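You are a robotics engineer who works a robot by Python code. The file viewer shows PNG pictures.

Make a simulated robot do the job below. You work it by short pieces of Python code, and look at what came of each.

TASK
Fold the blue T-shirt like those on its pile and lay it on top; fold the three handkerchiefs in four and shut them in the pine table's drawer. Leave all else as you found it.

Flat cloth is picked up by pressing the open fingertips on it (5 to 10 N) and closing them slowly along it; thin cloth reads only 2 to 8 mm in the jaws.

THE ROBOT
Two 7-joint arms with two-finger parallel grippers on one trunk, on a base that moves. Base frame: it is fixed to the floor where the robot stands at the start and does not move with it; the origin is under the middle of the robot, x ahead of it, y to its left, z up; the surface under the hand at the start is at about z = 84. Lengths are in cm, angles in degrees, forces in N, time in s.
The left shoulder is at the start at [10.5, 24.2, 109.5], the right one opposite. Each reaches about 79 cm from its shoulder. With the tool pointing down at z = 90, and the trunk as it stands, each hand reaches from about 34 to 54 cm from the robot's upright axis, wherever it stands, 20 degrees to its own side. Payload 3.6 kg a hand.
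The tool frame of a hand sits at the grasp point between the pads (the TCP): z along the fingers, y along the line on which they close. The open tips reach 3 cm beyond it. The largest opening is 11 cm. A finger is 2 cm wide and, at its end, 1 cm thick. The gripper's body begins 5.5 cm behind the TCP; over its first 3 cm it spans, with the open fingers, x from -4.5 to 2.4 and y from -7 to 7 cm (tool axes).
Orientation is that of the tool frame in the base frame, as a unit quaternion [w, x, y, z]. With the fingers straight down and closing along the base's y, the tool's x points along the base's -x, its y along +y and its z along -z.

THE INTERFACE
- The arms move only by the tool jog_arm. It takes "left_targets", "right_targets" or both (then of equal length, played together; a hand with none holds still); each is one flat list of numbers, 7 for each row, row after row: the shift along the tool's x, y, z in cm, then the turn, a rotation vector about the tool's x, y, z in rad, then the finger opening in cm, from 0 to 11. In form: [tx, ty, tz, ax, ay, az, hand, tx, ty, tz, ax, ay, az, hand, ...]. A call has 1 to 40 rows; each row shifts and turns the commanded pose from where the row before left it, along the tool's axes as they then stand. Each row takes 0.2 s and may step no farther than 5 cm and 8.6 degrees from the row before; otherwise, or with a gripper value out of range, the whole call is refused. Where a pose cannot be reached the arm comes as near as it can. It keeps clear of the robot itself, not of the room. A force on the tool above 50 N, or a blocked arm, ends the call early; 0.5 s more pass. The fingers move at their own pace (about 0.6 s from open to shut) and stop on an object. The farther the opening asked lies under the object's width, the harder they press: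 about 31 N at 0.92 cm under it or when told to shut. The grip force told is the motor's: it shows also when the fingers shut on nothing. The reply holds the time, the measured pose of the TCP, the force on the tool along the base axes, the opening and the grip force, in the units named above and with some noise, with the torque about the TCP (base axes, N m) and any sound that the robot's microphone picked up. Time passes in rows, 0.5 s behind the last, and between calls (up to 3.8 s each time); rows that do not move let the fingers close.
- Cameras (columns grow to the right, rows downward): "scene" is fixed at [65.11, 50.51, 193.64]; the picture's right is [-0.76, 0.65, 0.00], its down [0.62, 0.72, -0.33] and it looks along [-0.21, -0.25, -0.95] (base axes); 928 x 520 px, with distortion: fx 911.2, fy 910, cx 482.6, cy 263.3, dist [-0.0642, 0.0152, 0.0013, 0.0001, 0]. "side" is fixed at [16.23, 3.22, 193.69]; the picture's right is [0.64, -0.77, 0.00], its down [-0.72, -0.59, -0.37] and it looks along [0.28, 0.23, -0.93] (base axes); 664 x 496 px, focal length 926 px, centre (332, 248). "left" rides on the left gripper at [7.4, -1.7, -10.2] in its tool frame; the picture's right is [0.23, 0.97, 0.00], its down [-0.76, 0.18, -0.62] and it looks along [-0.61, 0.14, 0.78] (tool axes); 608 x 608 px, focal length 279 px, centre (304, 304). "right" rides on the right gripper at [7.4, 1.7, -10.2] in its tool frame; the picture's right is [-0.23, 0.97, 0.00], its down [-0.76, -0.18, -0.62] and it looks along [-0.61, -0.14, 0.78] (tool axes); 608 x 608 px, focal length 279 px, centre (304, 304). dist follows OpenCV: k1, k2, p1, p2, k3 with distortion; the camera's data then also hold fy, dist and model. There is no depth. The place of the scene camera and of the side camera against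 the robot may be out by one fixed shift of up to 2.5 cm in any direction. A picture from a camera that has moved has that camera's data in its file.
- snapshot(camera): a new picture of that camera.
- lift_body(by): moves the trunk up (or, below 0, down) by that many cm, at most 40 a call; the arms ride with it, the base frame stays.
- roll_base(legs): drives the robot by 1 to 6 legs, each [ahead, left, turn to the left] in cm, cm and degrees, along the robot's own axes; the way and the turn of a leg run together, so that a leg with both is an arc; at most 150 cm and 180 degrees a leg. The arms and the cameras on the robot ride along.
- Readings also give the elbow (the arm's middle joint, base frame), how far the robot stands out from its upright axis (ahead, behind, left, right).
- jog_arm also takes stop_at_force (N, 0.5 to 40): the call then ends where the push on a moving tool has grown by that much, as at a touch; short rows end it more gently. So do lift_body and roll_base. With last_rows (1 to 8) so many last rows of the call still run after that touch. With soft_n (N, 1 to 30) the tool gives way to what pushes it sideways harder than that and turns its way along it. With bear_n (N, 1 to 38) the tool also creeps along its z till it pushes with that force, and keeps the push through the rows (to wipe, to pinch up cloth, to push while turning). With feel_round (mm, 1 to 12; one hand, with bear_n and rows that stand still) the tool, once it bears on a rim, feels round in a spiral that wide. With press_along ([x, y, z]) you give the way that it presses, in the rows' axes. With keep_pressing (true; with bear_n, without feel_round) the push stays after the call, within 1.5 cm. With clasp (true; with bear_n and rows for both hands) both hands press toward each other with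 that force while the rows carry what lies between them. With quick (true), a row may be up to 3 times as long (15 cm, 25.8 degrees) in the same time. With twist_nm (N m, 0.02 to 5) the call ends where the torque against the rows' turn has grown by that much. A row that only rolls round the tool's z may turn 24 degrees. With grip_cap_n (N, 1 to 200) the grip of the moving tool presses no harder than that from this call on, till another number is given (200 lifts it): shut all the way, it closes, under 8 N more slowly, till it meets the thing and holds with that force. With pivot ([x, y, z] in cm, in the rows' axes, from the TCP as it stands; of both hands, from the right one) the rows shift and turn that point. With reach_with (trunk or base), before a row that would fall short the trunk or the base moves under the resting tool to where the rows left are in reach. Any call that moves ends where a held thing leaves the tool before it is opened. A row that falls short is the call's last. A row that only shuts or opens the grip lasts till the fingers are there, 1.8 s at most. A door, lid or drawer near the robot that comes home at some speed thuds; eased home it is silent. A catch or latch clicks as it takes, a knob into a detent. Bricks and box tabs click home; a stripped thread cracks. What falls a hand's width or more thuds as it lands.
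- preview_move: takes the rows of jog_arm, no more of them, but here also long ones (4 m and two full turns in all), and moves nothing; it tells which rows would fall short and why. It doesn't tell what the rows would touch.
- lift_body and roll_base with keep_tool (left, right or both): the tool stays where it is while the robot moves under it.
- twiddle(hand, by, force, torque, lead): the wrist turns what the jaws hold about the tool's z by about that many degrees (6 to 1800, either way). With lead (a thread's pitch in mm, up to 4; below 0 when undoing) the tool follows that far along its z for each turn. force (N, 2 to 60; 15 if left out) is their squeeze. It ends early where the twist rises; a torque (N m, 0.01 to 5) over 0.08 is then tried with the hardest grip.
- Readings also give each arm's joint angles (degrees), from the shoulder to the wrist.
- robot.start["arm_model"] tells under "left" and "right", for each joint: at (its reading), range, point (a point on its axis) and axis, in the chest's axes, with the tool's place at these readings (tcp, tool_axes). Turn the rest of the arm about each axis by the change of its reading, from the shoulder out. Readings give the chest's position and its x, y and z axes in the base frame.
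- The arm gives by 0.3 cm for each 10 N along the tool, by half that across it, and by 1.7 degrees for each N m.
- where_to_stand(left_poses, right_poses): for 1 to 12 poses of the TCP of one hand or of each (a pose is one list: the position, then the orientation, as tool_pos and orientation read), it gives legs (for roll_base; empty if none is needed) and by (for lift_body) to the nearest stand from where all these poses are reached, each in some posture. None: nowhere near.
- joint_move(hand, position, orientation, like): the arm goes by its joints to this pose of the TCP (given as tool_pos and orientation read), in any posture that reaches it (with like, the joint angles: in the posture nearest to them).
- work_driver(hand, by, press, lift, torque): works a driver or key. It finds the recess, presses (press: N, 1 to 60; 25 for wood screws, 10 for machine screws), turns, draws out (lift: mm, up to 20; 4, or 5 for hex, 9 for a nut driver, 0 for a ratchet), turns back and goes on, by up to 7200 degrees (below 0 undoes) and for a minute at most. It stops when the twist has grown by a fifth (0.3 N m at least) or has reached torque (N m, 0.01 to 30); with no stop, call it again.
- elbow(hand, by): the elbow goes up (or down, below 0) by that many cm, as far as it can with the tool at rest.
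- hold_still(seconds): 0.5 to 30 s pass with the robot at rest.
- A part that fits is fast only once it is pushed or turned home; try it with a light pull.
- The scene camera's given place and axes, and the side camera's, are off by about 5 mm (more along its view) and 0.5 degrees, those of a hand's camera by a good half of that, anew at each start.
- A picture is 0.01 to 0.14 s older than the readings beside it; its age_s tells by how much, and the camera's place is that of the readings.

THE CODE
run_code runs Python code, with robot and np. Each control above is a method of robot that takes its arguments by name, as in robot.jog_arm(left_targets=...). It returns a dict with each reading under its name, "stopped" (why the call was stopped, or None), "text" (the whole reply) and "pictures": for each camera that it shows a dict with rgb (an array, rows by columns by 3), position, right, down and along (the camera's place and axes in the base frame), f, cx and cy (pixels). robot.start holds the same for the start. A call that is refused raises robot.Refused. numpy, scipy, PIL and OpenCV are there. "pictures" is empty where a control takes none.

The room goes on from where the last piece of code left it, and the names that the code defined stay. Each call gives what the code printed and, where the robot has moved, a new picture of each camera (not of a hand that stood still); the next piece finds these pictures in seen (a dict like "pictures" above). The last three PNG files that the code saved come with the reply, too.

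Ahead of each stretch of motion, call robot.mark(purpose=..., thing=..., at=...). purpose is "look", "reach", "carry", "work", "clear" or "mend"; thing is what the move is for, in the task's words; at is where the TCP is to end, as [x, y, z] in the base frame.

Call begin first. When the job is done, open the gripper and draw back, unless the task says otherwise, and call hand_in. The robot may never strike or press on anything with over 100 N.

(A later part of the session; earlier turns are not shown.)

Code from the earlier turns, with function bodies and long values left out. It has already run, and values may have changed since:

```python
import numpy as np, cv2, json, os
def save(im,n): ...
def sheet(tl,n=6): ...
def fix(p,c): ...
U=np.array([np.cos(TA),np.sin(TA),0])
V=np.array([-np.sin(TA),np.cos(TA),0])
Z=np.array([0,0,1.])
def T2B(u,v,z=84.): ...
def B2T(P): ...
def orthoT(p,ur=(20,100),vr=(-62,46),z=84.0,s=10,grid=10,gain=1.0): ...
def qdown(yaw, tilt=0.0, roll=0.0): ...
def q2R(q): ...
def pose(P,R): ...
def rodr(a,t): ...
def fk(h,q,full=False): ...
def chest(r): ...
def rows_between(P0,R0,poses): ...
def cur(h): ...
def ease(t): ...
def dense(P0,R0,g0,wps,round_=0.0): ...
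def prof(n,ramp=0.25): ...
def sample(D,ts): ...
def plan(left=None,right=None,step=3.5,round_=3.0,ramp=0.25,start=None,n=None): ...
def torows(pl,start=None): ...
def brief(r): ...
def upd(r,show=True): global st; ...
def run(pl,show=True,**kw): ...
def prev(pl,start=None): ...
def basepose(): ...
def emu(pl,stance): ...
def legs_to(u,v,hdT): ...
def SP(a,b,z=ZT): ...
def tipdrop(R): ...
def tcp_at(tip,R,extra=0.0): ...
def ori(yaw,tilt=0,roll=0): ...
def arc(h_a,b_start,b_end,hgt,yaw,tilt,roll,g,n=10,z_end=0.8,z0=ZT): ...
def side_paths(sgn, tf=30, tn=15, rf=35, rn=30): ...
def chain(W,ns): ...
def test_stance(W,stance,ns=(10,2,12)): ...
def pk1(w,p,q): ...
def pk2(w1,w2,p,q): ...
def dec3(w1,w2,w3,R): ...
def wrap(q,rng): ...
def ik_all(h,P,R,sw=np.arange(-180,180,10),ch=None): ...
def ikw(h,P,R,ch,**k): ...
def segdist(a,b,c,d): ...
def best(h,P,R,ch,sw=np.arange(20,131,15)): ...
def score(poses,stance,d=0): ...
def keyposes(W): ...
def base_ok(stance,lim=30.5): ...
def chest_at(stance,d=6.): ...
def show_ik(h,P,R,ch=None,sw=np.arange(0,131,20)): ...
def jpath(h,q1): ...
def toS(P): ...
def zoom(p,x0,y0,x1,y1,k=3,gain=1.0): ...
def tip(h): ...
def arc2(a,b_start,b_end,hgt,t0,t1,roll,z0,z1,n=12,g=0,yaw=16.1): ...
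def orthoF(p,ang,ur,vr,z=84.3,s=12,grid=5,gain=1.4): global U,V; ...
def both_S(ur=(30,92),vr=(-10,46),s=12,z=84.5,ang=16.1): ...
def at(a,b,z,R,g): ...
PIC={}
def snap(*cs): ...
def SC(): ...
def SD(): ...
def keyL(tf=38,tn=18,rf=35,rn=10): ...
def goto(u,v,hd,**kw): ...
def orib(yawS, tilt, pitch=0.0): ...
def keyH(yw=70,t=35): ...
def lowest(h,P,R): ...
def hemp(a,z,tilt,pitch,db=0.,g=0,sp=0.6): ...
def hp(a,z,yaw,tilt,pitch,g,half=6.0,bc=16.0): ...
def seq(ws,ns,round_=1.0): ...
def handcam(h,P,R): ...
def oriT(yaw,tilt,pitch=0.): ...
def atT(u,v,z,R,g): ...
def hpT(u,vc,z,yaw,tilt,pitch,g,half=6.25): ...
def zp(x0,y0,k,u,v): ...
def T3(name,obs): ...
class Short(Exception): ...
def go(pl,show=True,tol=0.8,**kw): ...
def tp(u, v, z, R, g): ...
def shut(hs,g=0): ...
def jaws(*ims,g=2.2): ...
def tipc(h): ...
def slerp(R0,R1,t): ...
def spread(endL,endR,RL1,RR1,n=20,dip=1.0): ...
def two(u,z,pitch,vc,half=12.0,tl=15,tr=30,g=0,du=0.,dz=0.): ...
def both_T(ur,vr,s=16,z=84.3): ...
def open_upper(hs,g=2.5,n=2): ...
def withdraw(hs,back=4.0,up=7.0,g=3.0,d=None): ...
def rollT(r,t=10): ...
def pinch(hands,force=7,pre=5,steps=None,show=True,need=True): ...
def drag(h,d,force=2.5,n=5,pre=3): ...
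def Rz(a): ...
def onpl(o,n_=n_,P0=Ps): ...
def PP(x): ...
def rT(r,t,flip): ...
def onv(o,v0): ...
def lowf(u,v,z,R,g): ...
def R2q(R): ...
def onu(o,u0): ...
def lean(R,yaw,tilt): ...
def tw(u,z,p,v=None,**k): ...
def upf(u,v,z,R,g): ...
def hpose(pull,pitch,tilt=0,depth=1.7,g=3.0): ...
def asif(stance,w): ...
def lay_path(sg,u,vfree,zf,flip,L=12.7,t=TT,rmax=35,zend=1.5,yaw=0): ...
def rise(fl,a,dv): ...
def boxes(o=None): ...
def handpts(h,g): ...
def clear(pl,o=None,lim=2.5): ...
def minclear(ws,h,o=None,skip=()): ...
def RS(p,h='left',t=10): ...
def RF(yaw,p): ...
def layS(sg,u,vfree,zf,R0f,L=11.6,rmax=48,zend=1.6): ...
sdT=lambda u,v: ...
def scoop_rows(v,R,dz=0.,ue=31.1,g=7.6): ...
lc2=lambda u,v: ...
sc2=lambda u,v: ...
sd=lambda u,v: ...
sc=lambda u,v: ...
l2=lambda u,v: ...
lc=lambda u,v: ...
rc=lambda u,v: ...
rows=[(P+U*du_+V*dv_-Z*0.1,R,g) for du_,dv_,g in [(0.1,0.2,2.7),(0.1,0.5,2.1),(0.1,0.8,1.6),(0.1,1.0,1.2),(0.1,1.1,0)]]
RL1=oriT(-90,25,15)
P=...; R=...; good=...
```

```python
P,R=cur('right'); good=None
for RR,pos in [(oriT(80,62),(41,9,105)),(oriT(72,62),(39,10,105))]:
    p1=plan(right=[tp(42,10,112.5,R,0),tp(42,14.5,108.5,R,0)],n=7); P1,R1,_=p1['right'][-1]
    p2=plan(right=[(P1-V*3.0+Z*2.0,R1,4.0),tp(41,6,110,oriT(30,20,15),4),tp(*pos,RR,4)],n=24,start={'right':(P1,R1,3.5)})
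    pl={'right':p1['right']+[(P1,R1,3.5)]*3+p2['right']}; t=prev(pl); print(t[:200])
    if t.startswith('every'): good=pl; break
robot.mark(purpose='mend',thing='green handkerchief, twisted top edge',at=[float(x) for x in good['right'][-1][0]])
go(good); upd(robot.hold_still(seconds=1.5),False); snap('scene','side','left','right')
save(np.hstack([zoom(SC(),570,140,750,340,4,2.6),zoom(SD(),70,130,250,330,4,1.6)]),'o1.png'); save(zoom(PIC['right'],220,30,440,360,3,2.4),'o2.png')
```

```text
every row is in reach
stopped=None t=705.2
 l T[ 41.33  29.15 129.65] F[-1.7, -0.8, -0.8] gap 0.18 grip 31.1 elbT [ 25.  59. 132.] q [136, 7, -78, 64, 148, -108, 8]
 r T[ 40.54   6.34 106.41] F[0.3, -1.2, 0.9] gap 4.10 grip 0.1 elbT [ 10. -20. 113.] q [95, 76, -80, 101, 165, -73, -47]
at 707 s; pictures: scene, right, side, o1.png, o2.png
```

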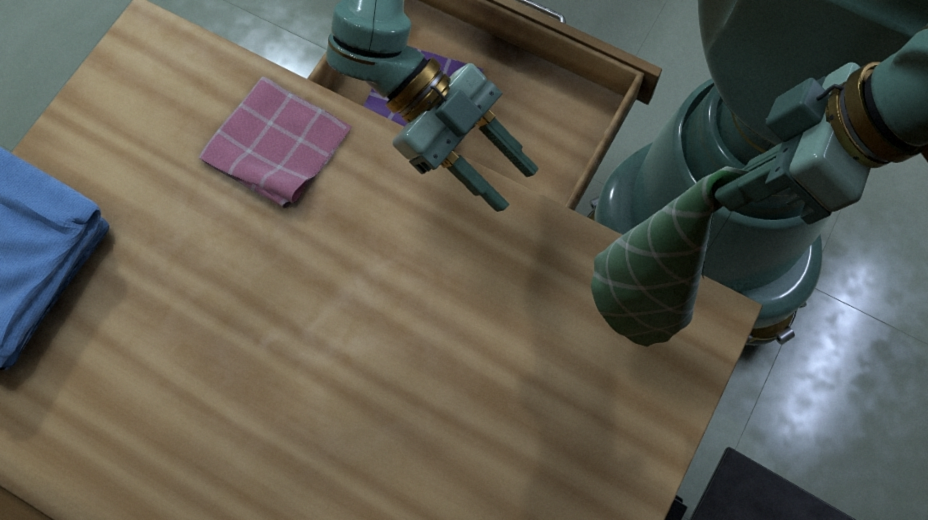

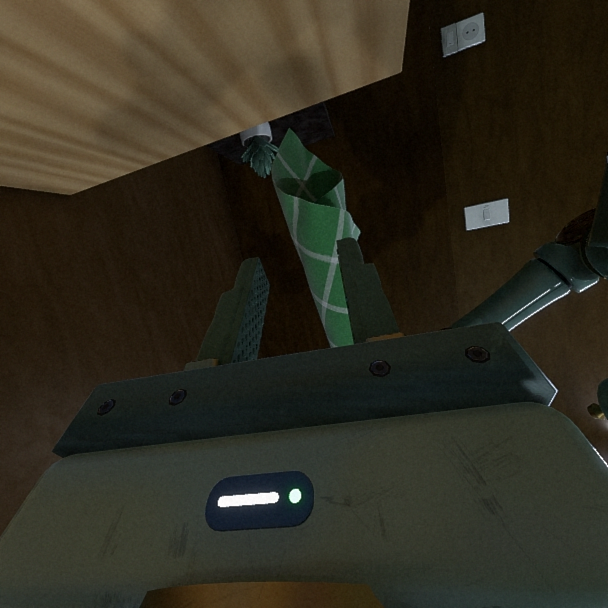

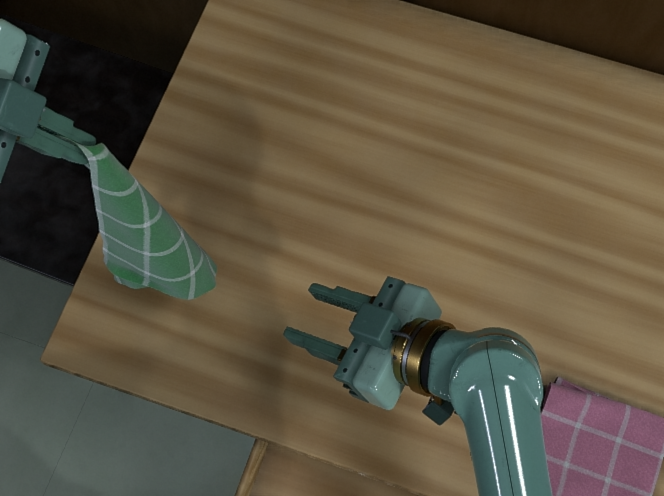

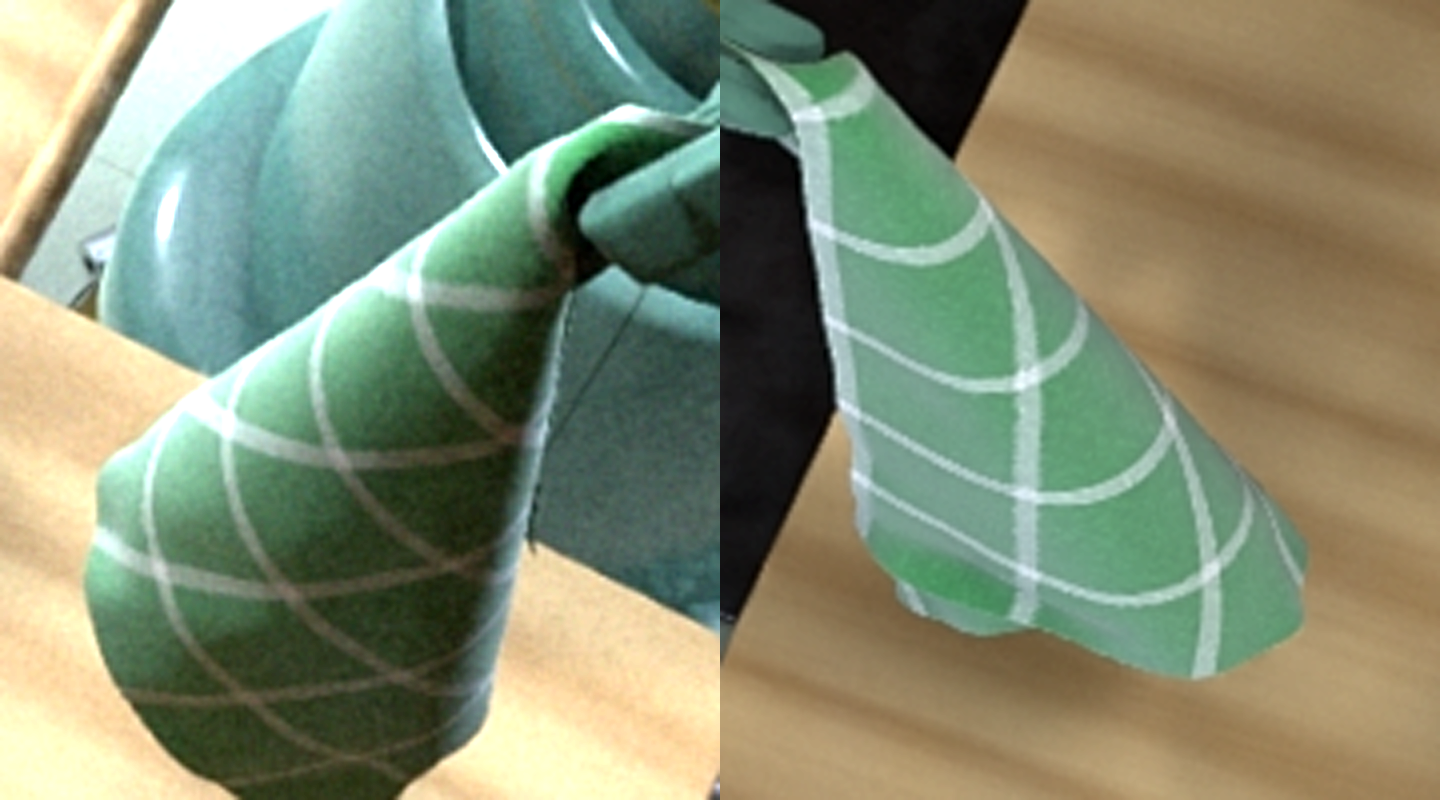

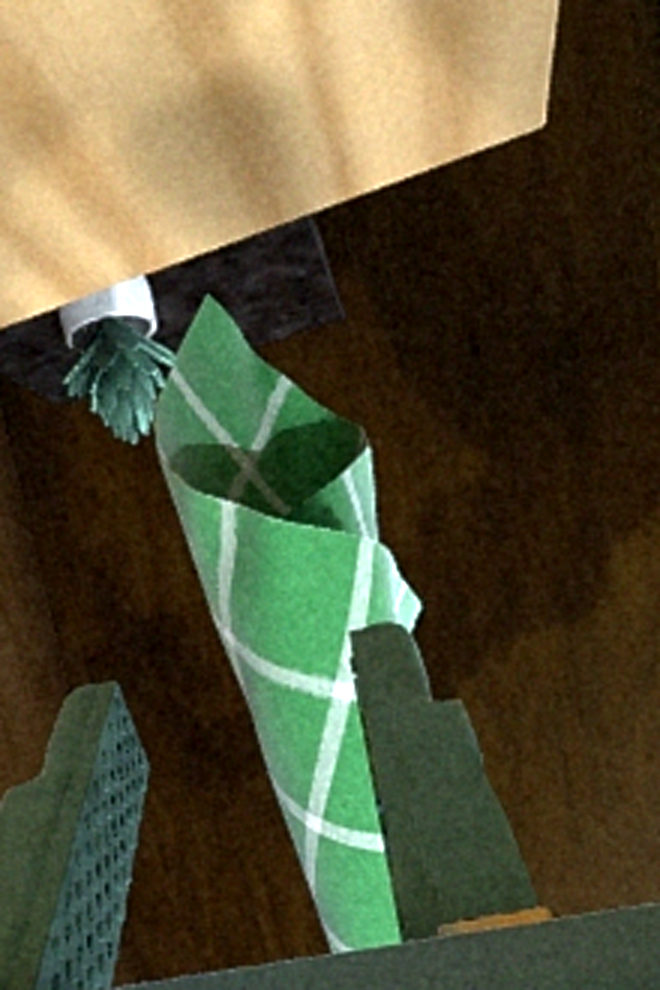

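```python
snap('scene','side','left','right')
save(np.hstack([zoom(PIC['left'],150,0,380,300,3,2.6),zoom(SD(),85,220,185,320,9,1.6)]),'o1.png'); save(zoom(PIC['right'],290,170,390,290,7,2.4),'o2.png')
```

```text
at 707 s; pictures: o1.png, o2.png
```

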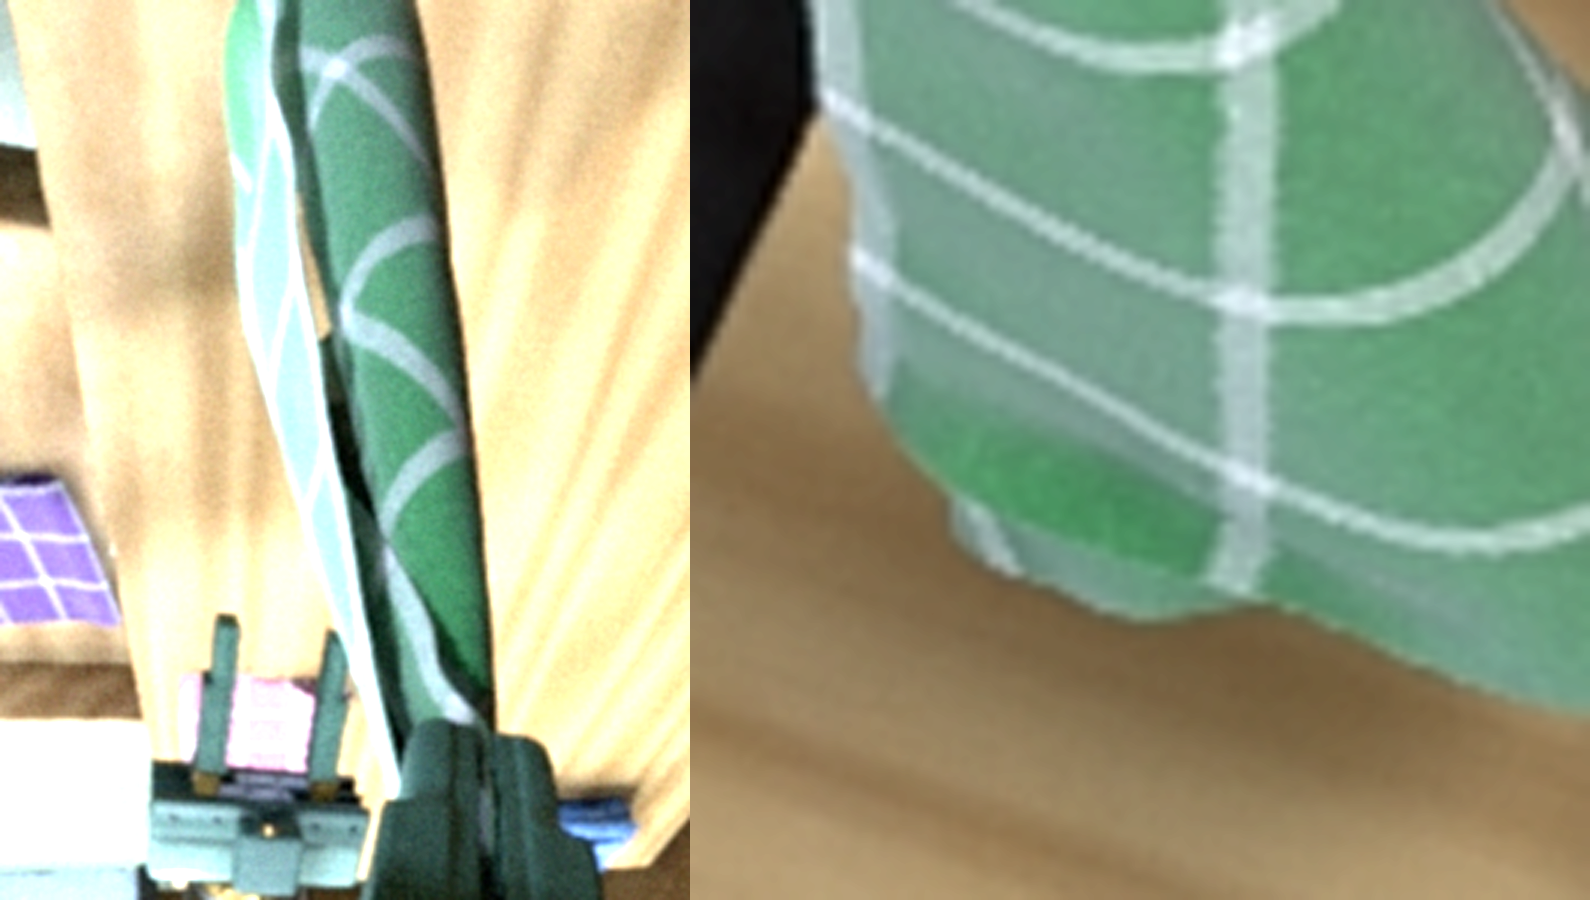

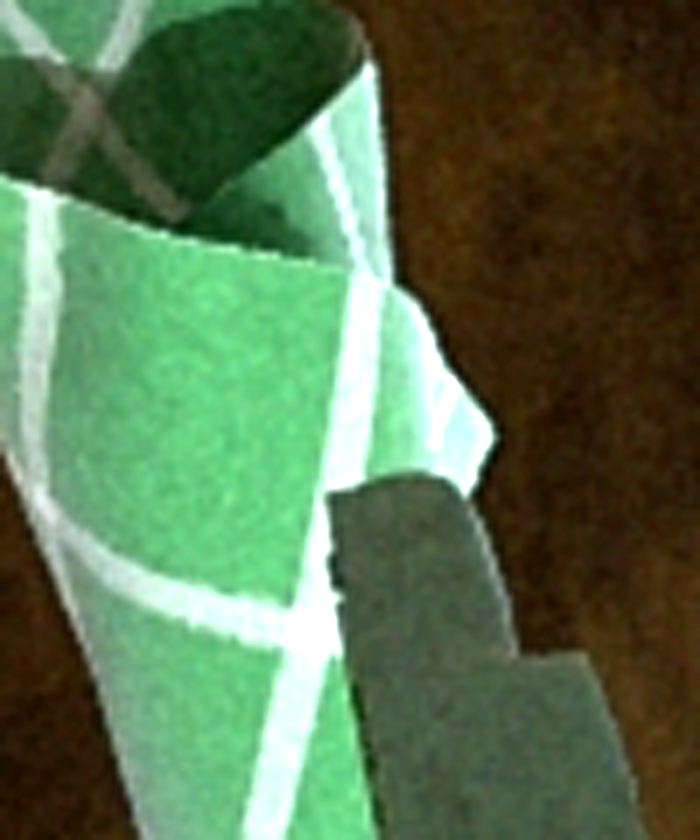

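```python
p0=B2T(tipc('left')); good=None
for ang,tl,pt,pos in [(150,0,15,(44,30,126)),(150,-10,15,(44,29,126)),(140,-10,15,(44,29,126)),(135,-15,15,(44,29,126)),(125,-15,15,(44,29,126))]:
    pos=np.array(pos)
    ws=[tp(*(p0+(pos-p0)*f),oriT(-90+ang*f,25+(tl-25)*f,15+(pt-15)*f),0) for f in (0.25,0.5,0.75,1)]
    RR=oriT(ang-90,70); c=T2B(pos[0]+2,pos[1]-3,103)
    pl=plan(left=ws,right=[(c-15*RR[:,2],RR,3.4)],n=28); t=prev(pl); print(ang,tl,pt,t[:160])
    if t.startswith('every'): good=pl; ANG=(ang,tl,pt); break
robot.mark(purpose='mend',thing='green handkerchief, corner',at=[float(x) for x in good['left'][-1][0]])
go(good); upd(robot.hold_still(seconds=1.5),False); snap('scene','side','left','right')
save(np.hstack([zoom(SC(),570,170,750,370,4,2.6),zoom(SD(),60,110,240,310,4,1.6)]),'o1.png'); save(zoom(PIC['right'],220,30,440,360,3,2.4),'o2.png')
```

```text
150 0 15 every row is in reach
stopped=None t=712.7
 l T[ 43.3   30.   128.93] F[-0.7, -0.1, -0.6] gap 0.18 grip 30.9 elbT [ 22.  50. 134.] q [145, -11, -97, 39, 165, -131, 158]
 r T[ 38.9   14.83 108.12] F[1.1, -1.5, 0.5] gap 3.50 grip 0.1 elbT [  9. -20. 113.] q [97, 80, -84, 128, 125, -29, -20]
at 714 s; pictures: scene, right, left, side, o1.png, o2.png
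```

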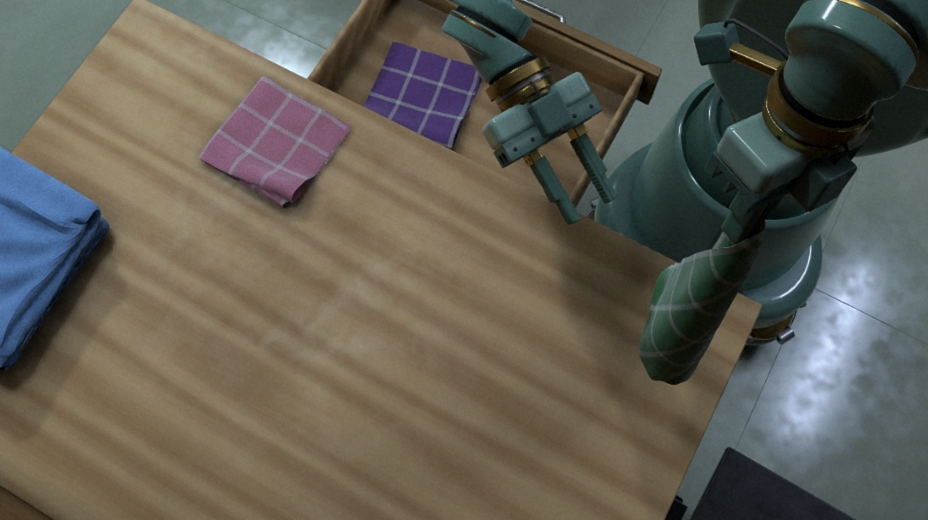

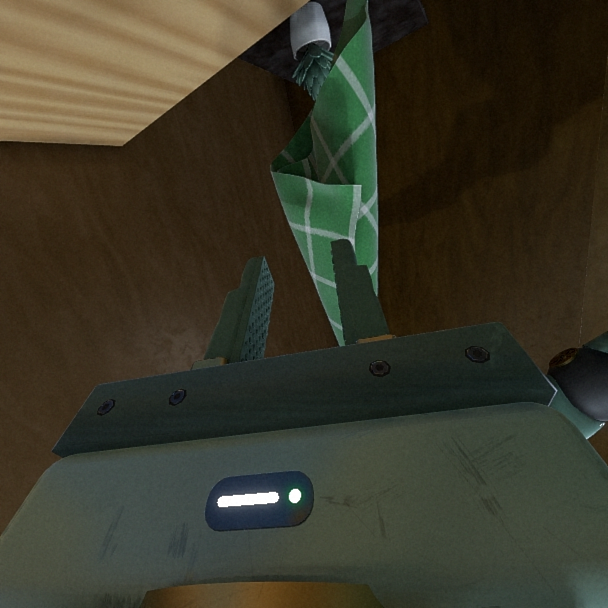

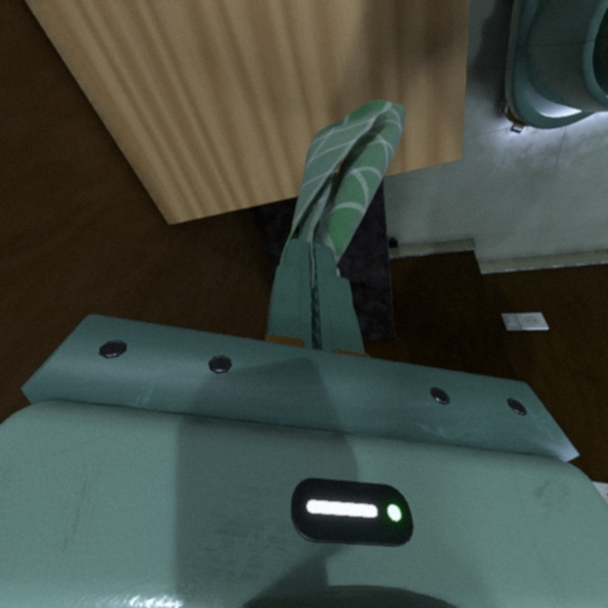

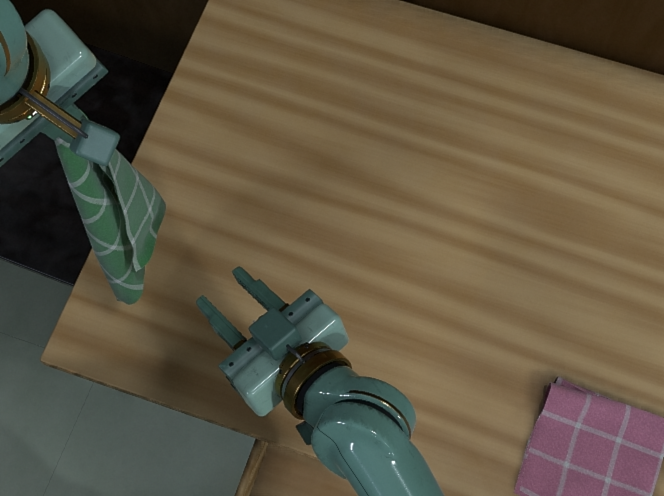

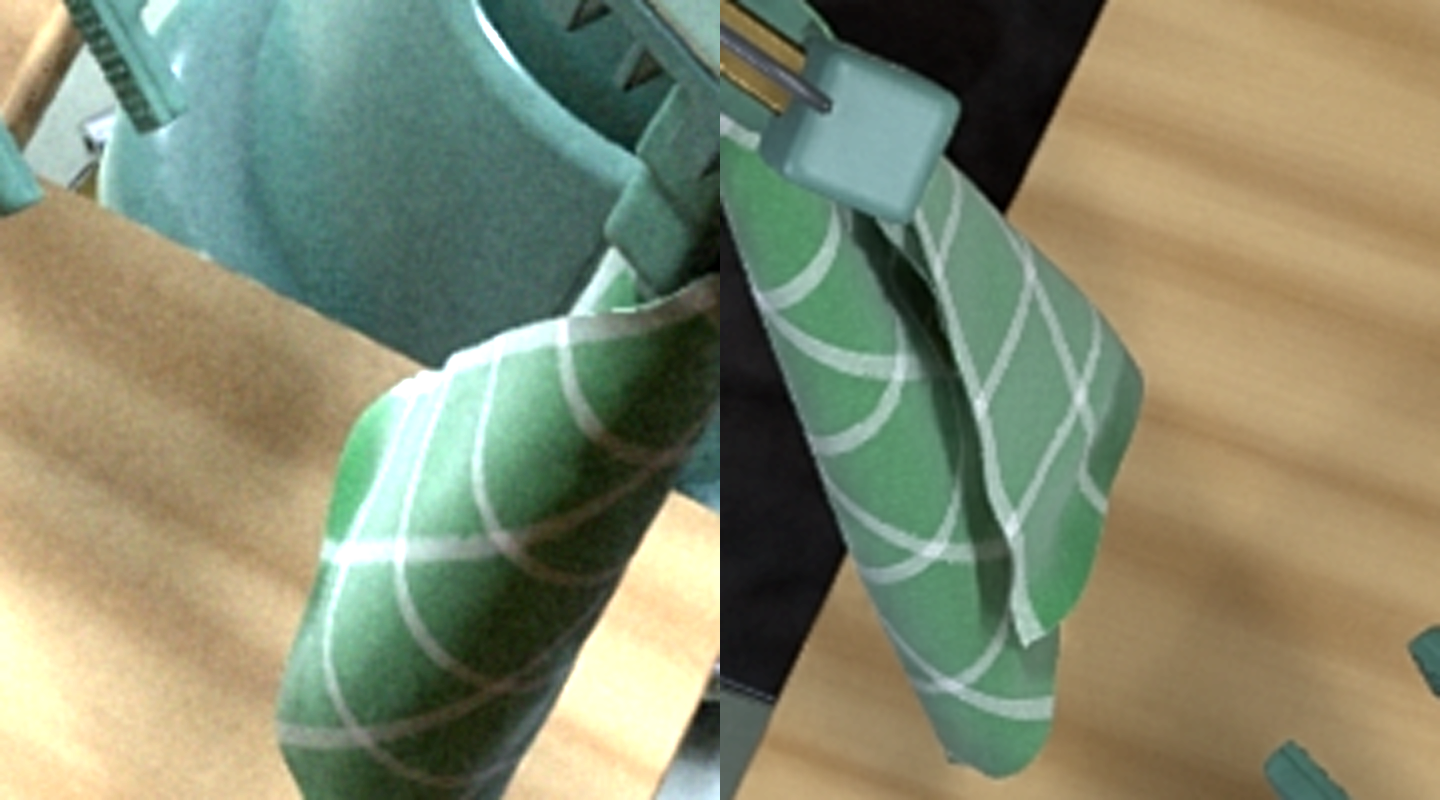

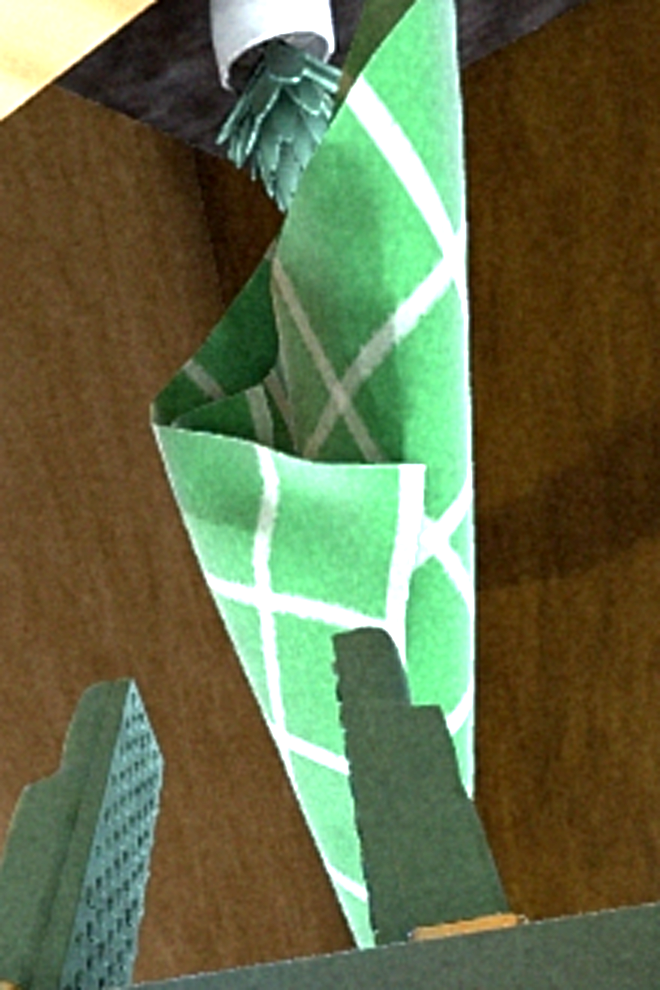

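```python
old=PIC['side']['rgb'].copy(); snap('scene','side','left','right'); print(np.abs(old[150:310,60:180].astype(float)-PIC['side']['rgb'][150:310,60:180]).mean())
sd=lambda u,v:(SD(),)+zp(60,110,4,u-720,v); rc=lambda u,v:(PIC['right'],)+zp(220,30,3,u,v)
C=T3('corner',[sd(1027,645),rc(424,465)]); T3('hem line',[sd(1010,535),rc(402,625)]); T3('low line',[sd(1105,510),rc(265,445)]); T3('low hem mid',[sd(1075,605),rc(345,463)]); T3('cross',[sd(1083,405),rc(265,598)])
T3('inner a',[sd(935,552),rc(432,540)]); T3('inner b',[sd(945,688),rc(452,265)])
save(np.hstack([zoom(SD(),100,210,180,310,8,1.6),zoom(PIC['right'],280,130,400,264,6,2.0)[:800]]),'o1.png')
for yw,tl in [(0,60),(15,60),(30,60),(15,75),(30,75),(45,70)]:
    RR=oriT(yw,tl); d=RR[:,2]; dh=Rz(yw)@U; G=T2B(*C)+dh*2.0+Z*1.0
    print(yw,tl,prev(plan(right=[(G-3*d-dh*5,RR,3),(G-3*d,RR,3)],n=14))[:170])
```

```text
0.6963368055555555
corner [ 40.6  27.1 103.6] [0.13 0.13]
hem line [ 42.1  27.3 107.6] [0.12 0.12]
low line [ 45.3  27.2 102. ] [0.14 0.14]
low hem mid [ 42.3  26.4 103.1] [0.28 0.28]
cross [ 46.5  27.4 106.2] [0.18 0.18]
inner a [ 41.7  29.7 105.5] [0.2 0.2]
inner b [40.3 30.3 98.7] [0.28 0.28]
0 60 right hand would fall short: row 5, 6, 7, 8, 9, 10, 11 (row 5: joint 4 at its end (1 is at the shoulder); short by 0.4 cm and 2.0 degrees; another posture of the arm reac
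15 60 right hand would fall short: row 6, 7, 8, 9, 10 (row 6: joint 4 at its end (1 is at the shoulder); short by 0.6 cm and 2.0 degrees; another posture of the arm reaches the
30 60 right hand would fall short: row 8, 9 (row 8: joint 4 at its end (1 is at the shoulder); short by 1.2 cm and 4.0 degrees; another posture of the arm reaches the last pose
15 75 right hand would fall short: row 6, 7, 8, 9, 10, 11 (row 6: joint 4 at its end (1 is at the shoulder); short by 1.3 cm and 5.0 degrees; another posture of the arm reaches
30 75 right hand would fall short: row 7, 8, 9, 10 (row 7: joint 4 at its end (1 is at the shoulder); short by 1.3 cm and 4.0 degrees; another posture of the arm reaches the la
45 70 every row is in reach
at 714 s; pictures: scene, side, o1.png
```

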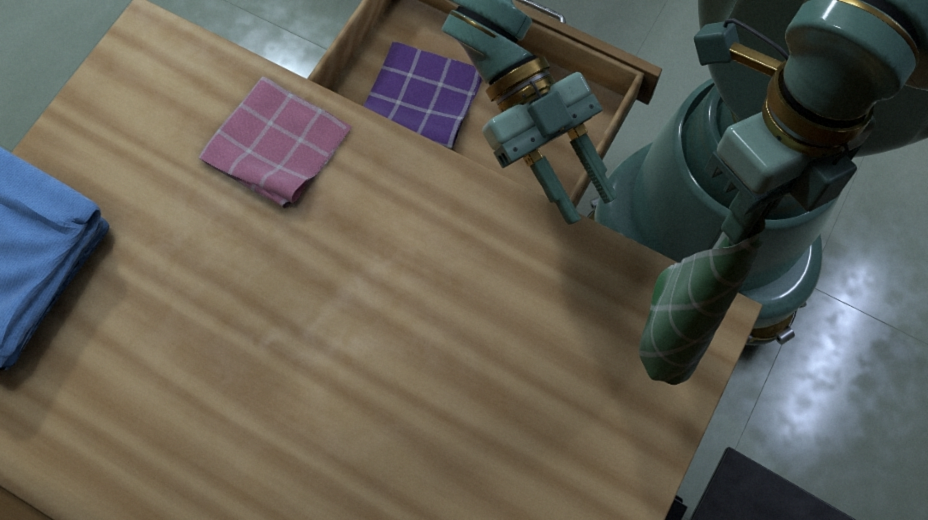

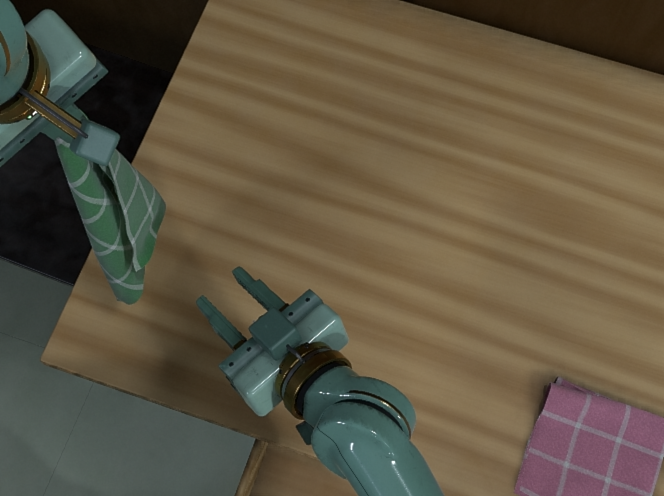

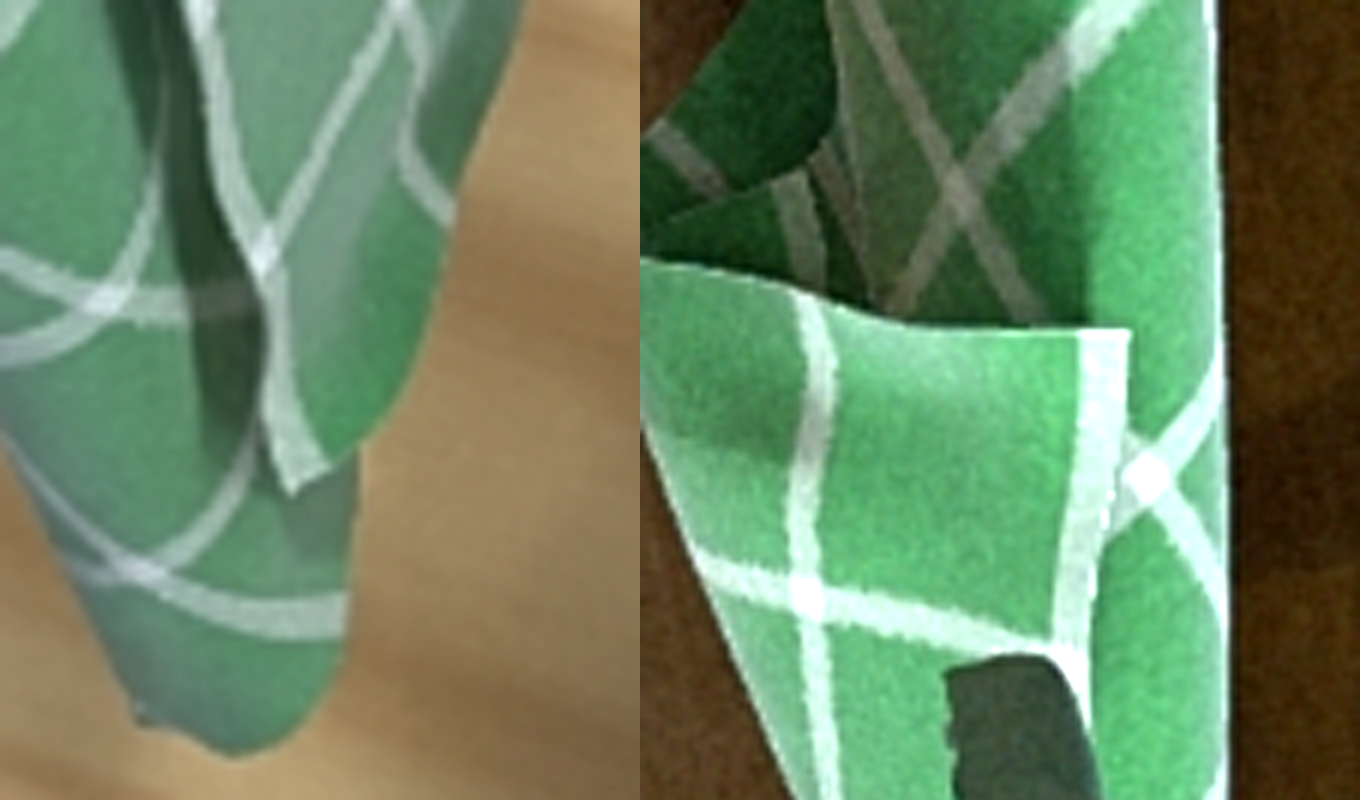

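```python
good=None; G0=T2B(43.4,27.0,103.7)
for yw,tl,bk in [(20,72,4.0),(25,72,4.0),(30,72,3.8),(25,60,4.0),(35,72,3.8),(35,60,3.8)]:
    RR=oriT(yw,tl); d=RR[:,2]; G=G0+V*0.25
    pre=G-U*bk-V*0.4+Z*0.6
    pl=plan(right=[(pre-3*d-V*4,RR,3.4),(pre-3*d,RR,3.4),(G-3*d,RR,3.4)],n=16,round_=0.8); t=prev(pl); print(yw,tl,t[:150])
    if t.startswith('every'): good=pl; break
if good:
    robot.mark(purpose='mend',thing='green handkerchief, corner',at=[float(x) for x in G-3*d])
    go(good); snap('scene','side','left','right')
    save(np.hstack([zoom(SD(),90,210,210,330,6,1.6),zoom(PIC['right'],205,150,405,350,3.6,2.0)]),'o1.png')
```

```text
20 72 right hand would fall short: row 7, 8, 9, 10, 11, 12 (row 7: joint 4 at its end (1 is at the shoulder); short by 0.8 cm and 4.0 degrees; another postu
25 72 right hand would fall short: row 7, 8, 9, 10, 11, 12 (row 7: joint 4 at its end (1 is at the shoulder); short by 0.5 cm and 2.0 degrees; another postu
30 72 right hand would fall short: row 8, 9, 10, 11 (row 8: joint 4 at its end (1 is at the shoulder); short by 0.9 cm and 4.0 degrees; another posture of t
25 60 right hand would fall short: row 8, 9, 10, 11 (row 8: joint 4 at its end (1 is at the shoulder); short by 0.5 cm and 2.0 degrees; another posture of t
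35 72 right hand would fall short: row 8, 9, 10 (row 8: joint 4 at its end (1 is at the shoulder); short by 0.5 cm and 2.0 degrees; another posture of the a
35 60 every row is in reach
stopped=None t=718.0
 l T[ 43.3   29.98 128.92] F[-0.8, 0.0, -0.7] gap 0.18 grip 31.0 elbT [ 22.  50. 134.] q [145, -11, -97, 39, 165, -131, 158]
 r T[ 41.3   25.72 105.19] F[0.8, -1.2, 0.3] gap 3.50 grip 0.0 elbT [ 22. -12. 113.] q [99, 50, -86, 135, 58, -68, 83]
at 719 s; pictures: scene, right, side, o1.png
```

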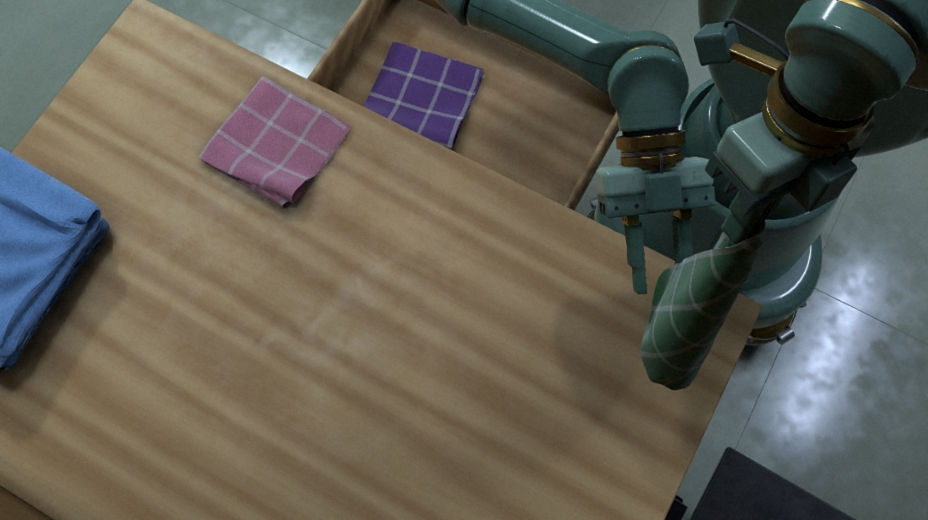

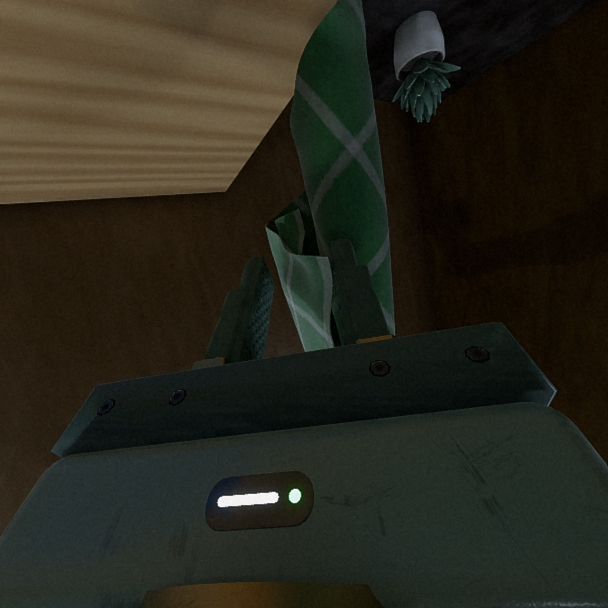

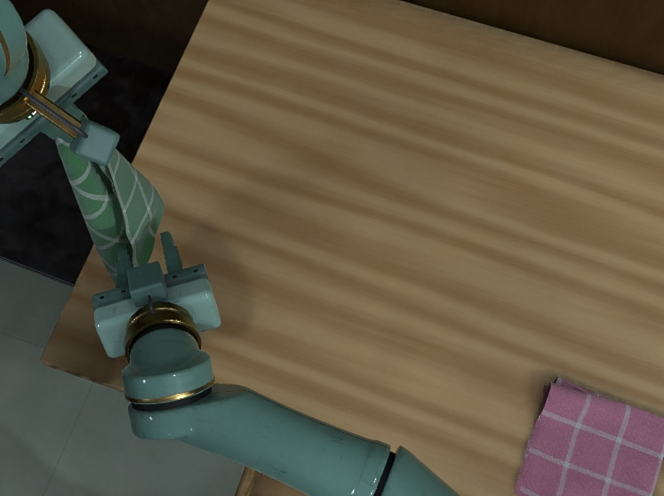

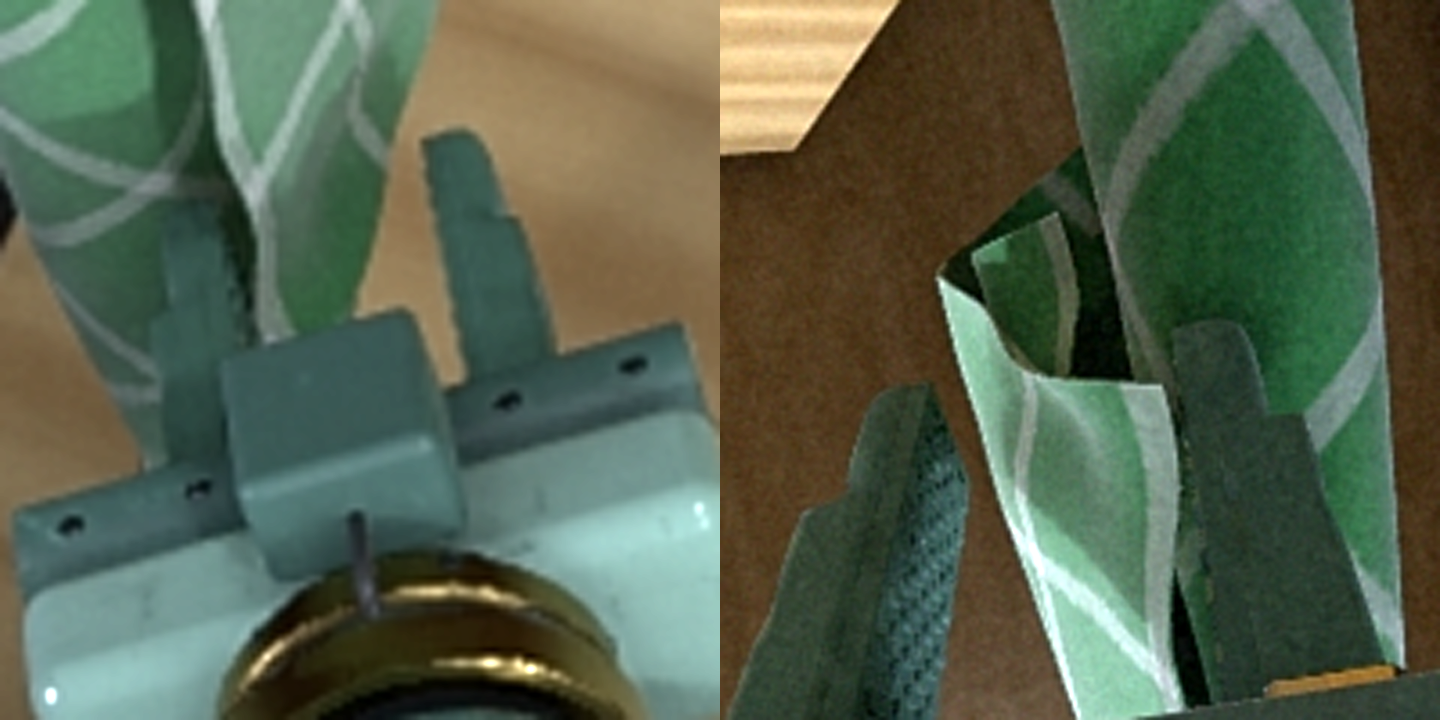

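```python
P,R=cur('right'); d=R[:,2]; y=R[:,1]
go({'right':[(P-d*a+y*0.15,R,g) for a,g in [(0.0,2.7),(0.1,2.0),(0.2,1.3),(0.25,0)]]},show=False); r=shut(['right']); snap('scene','side','right','left')
save(np.hstack([zoom(SD(),90,210,210,330,6,1.6),zoom(PIC['right'],205,150,405,350,3.6,2.4)]),'o1.png'); print(np.linalg.norm(tipc('left')-tipc('right')))
```

```text
stopped=None t=721.0
 l T[ 43.3   29.98 128.92] F[-0.7, -0.1, -0.8] gap 0.18 grip 31.2 elbT [ 22.  50. 134.] q [145, -11, -97, 39, 165, -131, 158]
 r T[ 41.01  25.68 105.36] F[1.0, -1.2, 0.4] gap 0.18 grip 31.0 elbT [ 22. -12. 113.] q [100, 50, -85, 135, 59, -68, 83]
22.358595079807777
at 722 s; pictures: scene, right, side, o1.png
```

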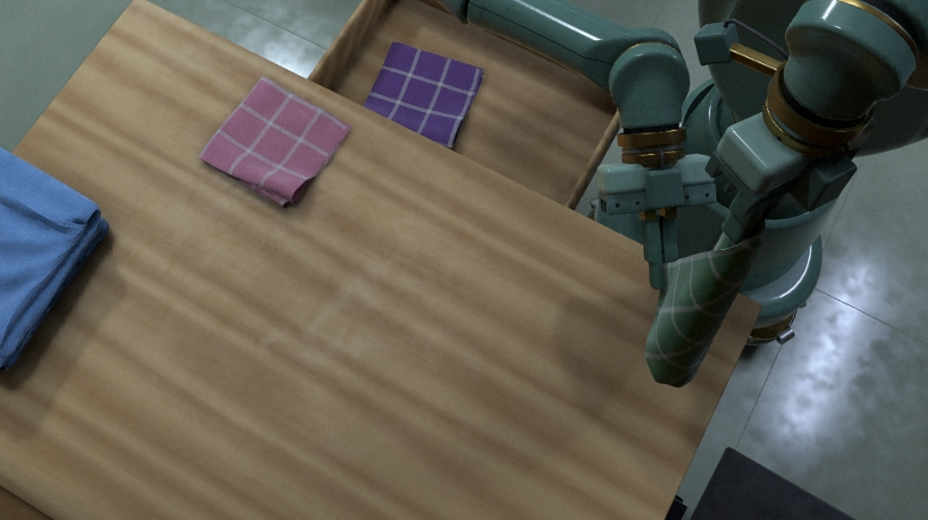

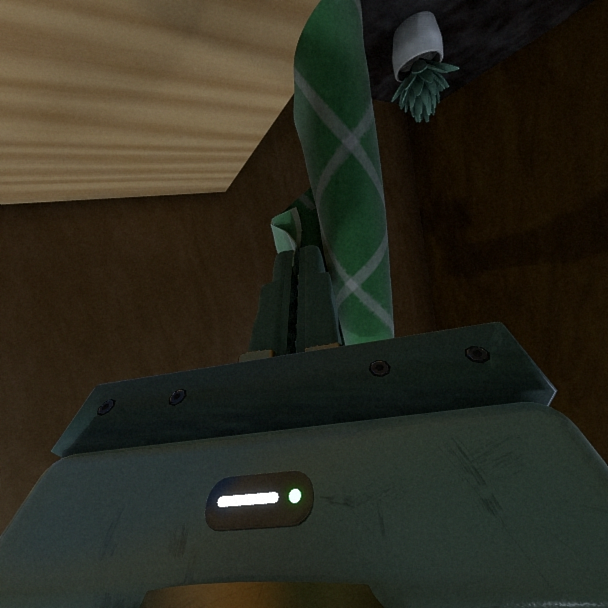

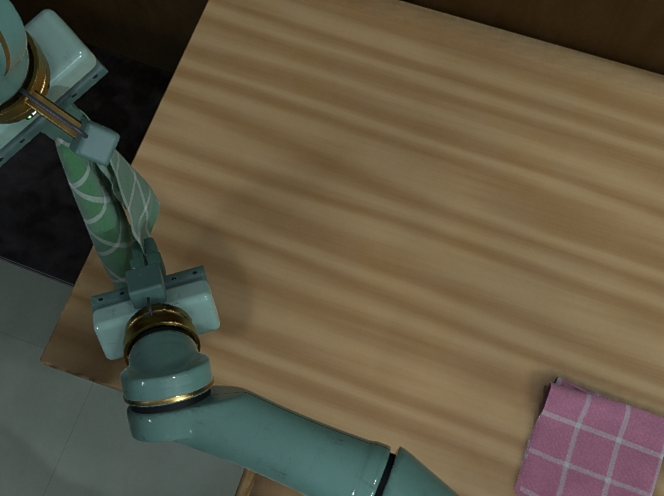

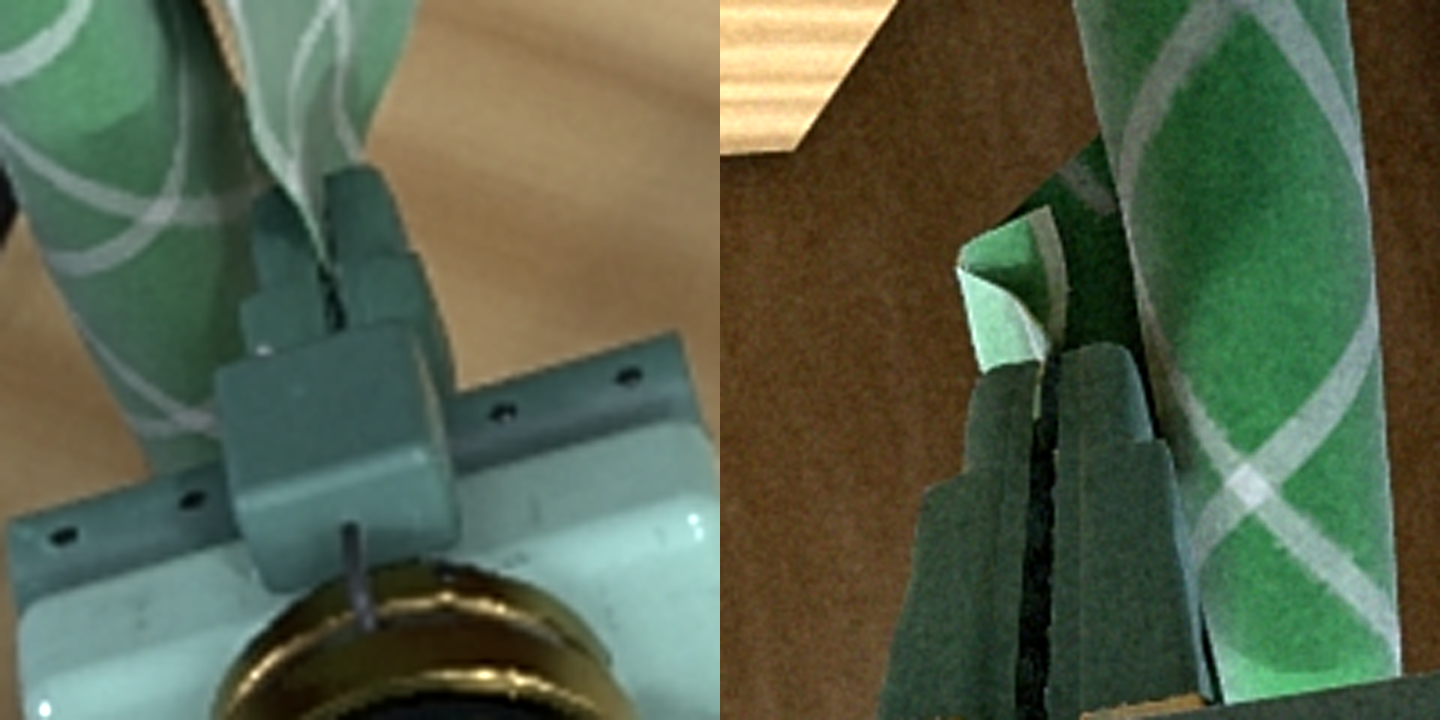

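```python
vc=27.5
for tl,tr in [(8,8),(10,15),(10,25)]:
    pl=spread((35,vc+12.9,115.6),(35,vc-12.9,116.4),oriT(-90,tl,10),oriT(90,tr,10),n=26,dip=0.6); t=prev(pl); print(tl,tr,t[:200])
    if t.startswith('every'): break
robot.mark(purpose='mend',thing='green handkerchief',at=[float(x) for x in pl['left'][-1][0]])
go(pl); snap('scene','side','left','right'); save(zoom(SC(),520,40,880,380,3,2.8),'o2.png'); jaws(PIC['left']['rgb'],PIC['right']['rgb'])
```

```text
8 8 every row is in reach
stopped=None t=727.3
 l T[ 34.45  40.89 118.57] F[-0.8, -0.6, -0.7] gap 0.18 grip 31.4 elbT [ 27.  69. 124.] q [120, 25, -67, 103, 155, -134, 42]
 r T[ 34.51  14.27 119.3 ] F[0.4, -0.1, -0.2] gap 0.18 grip 31.5 elbT [ 18. -12. 128.] q [140, 49, -91, 109, 159, -119, 14]
at 728 s; pictures: scene, right, left, side, o2.png, o1.png
```

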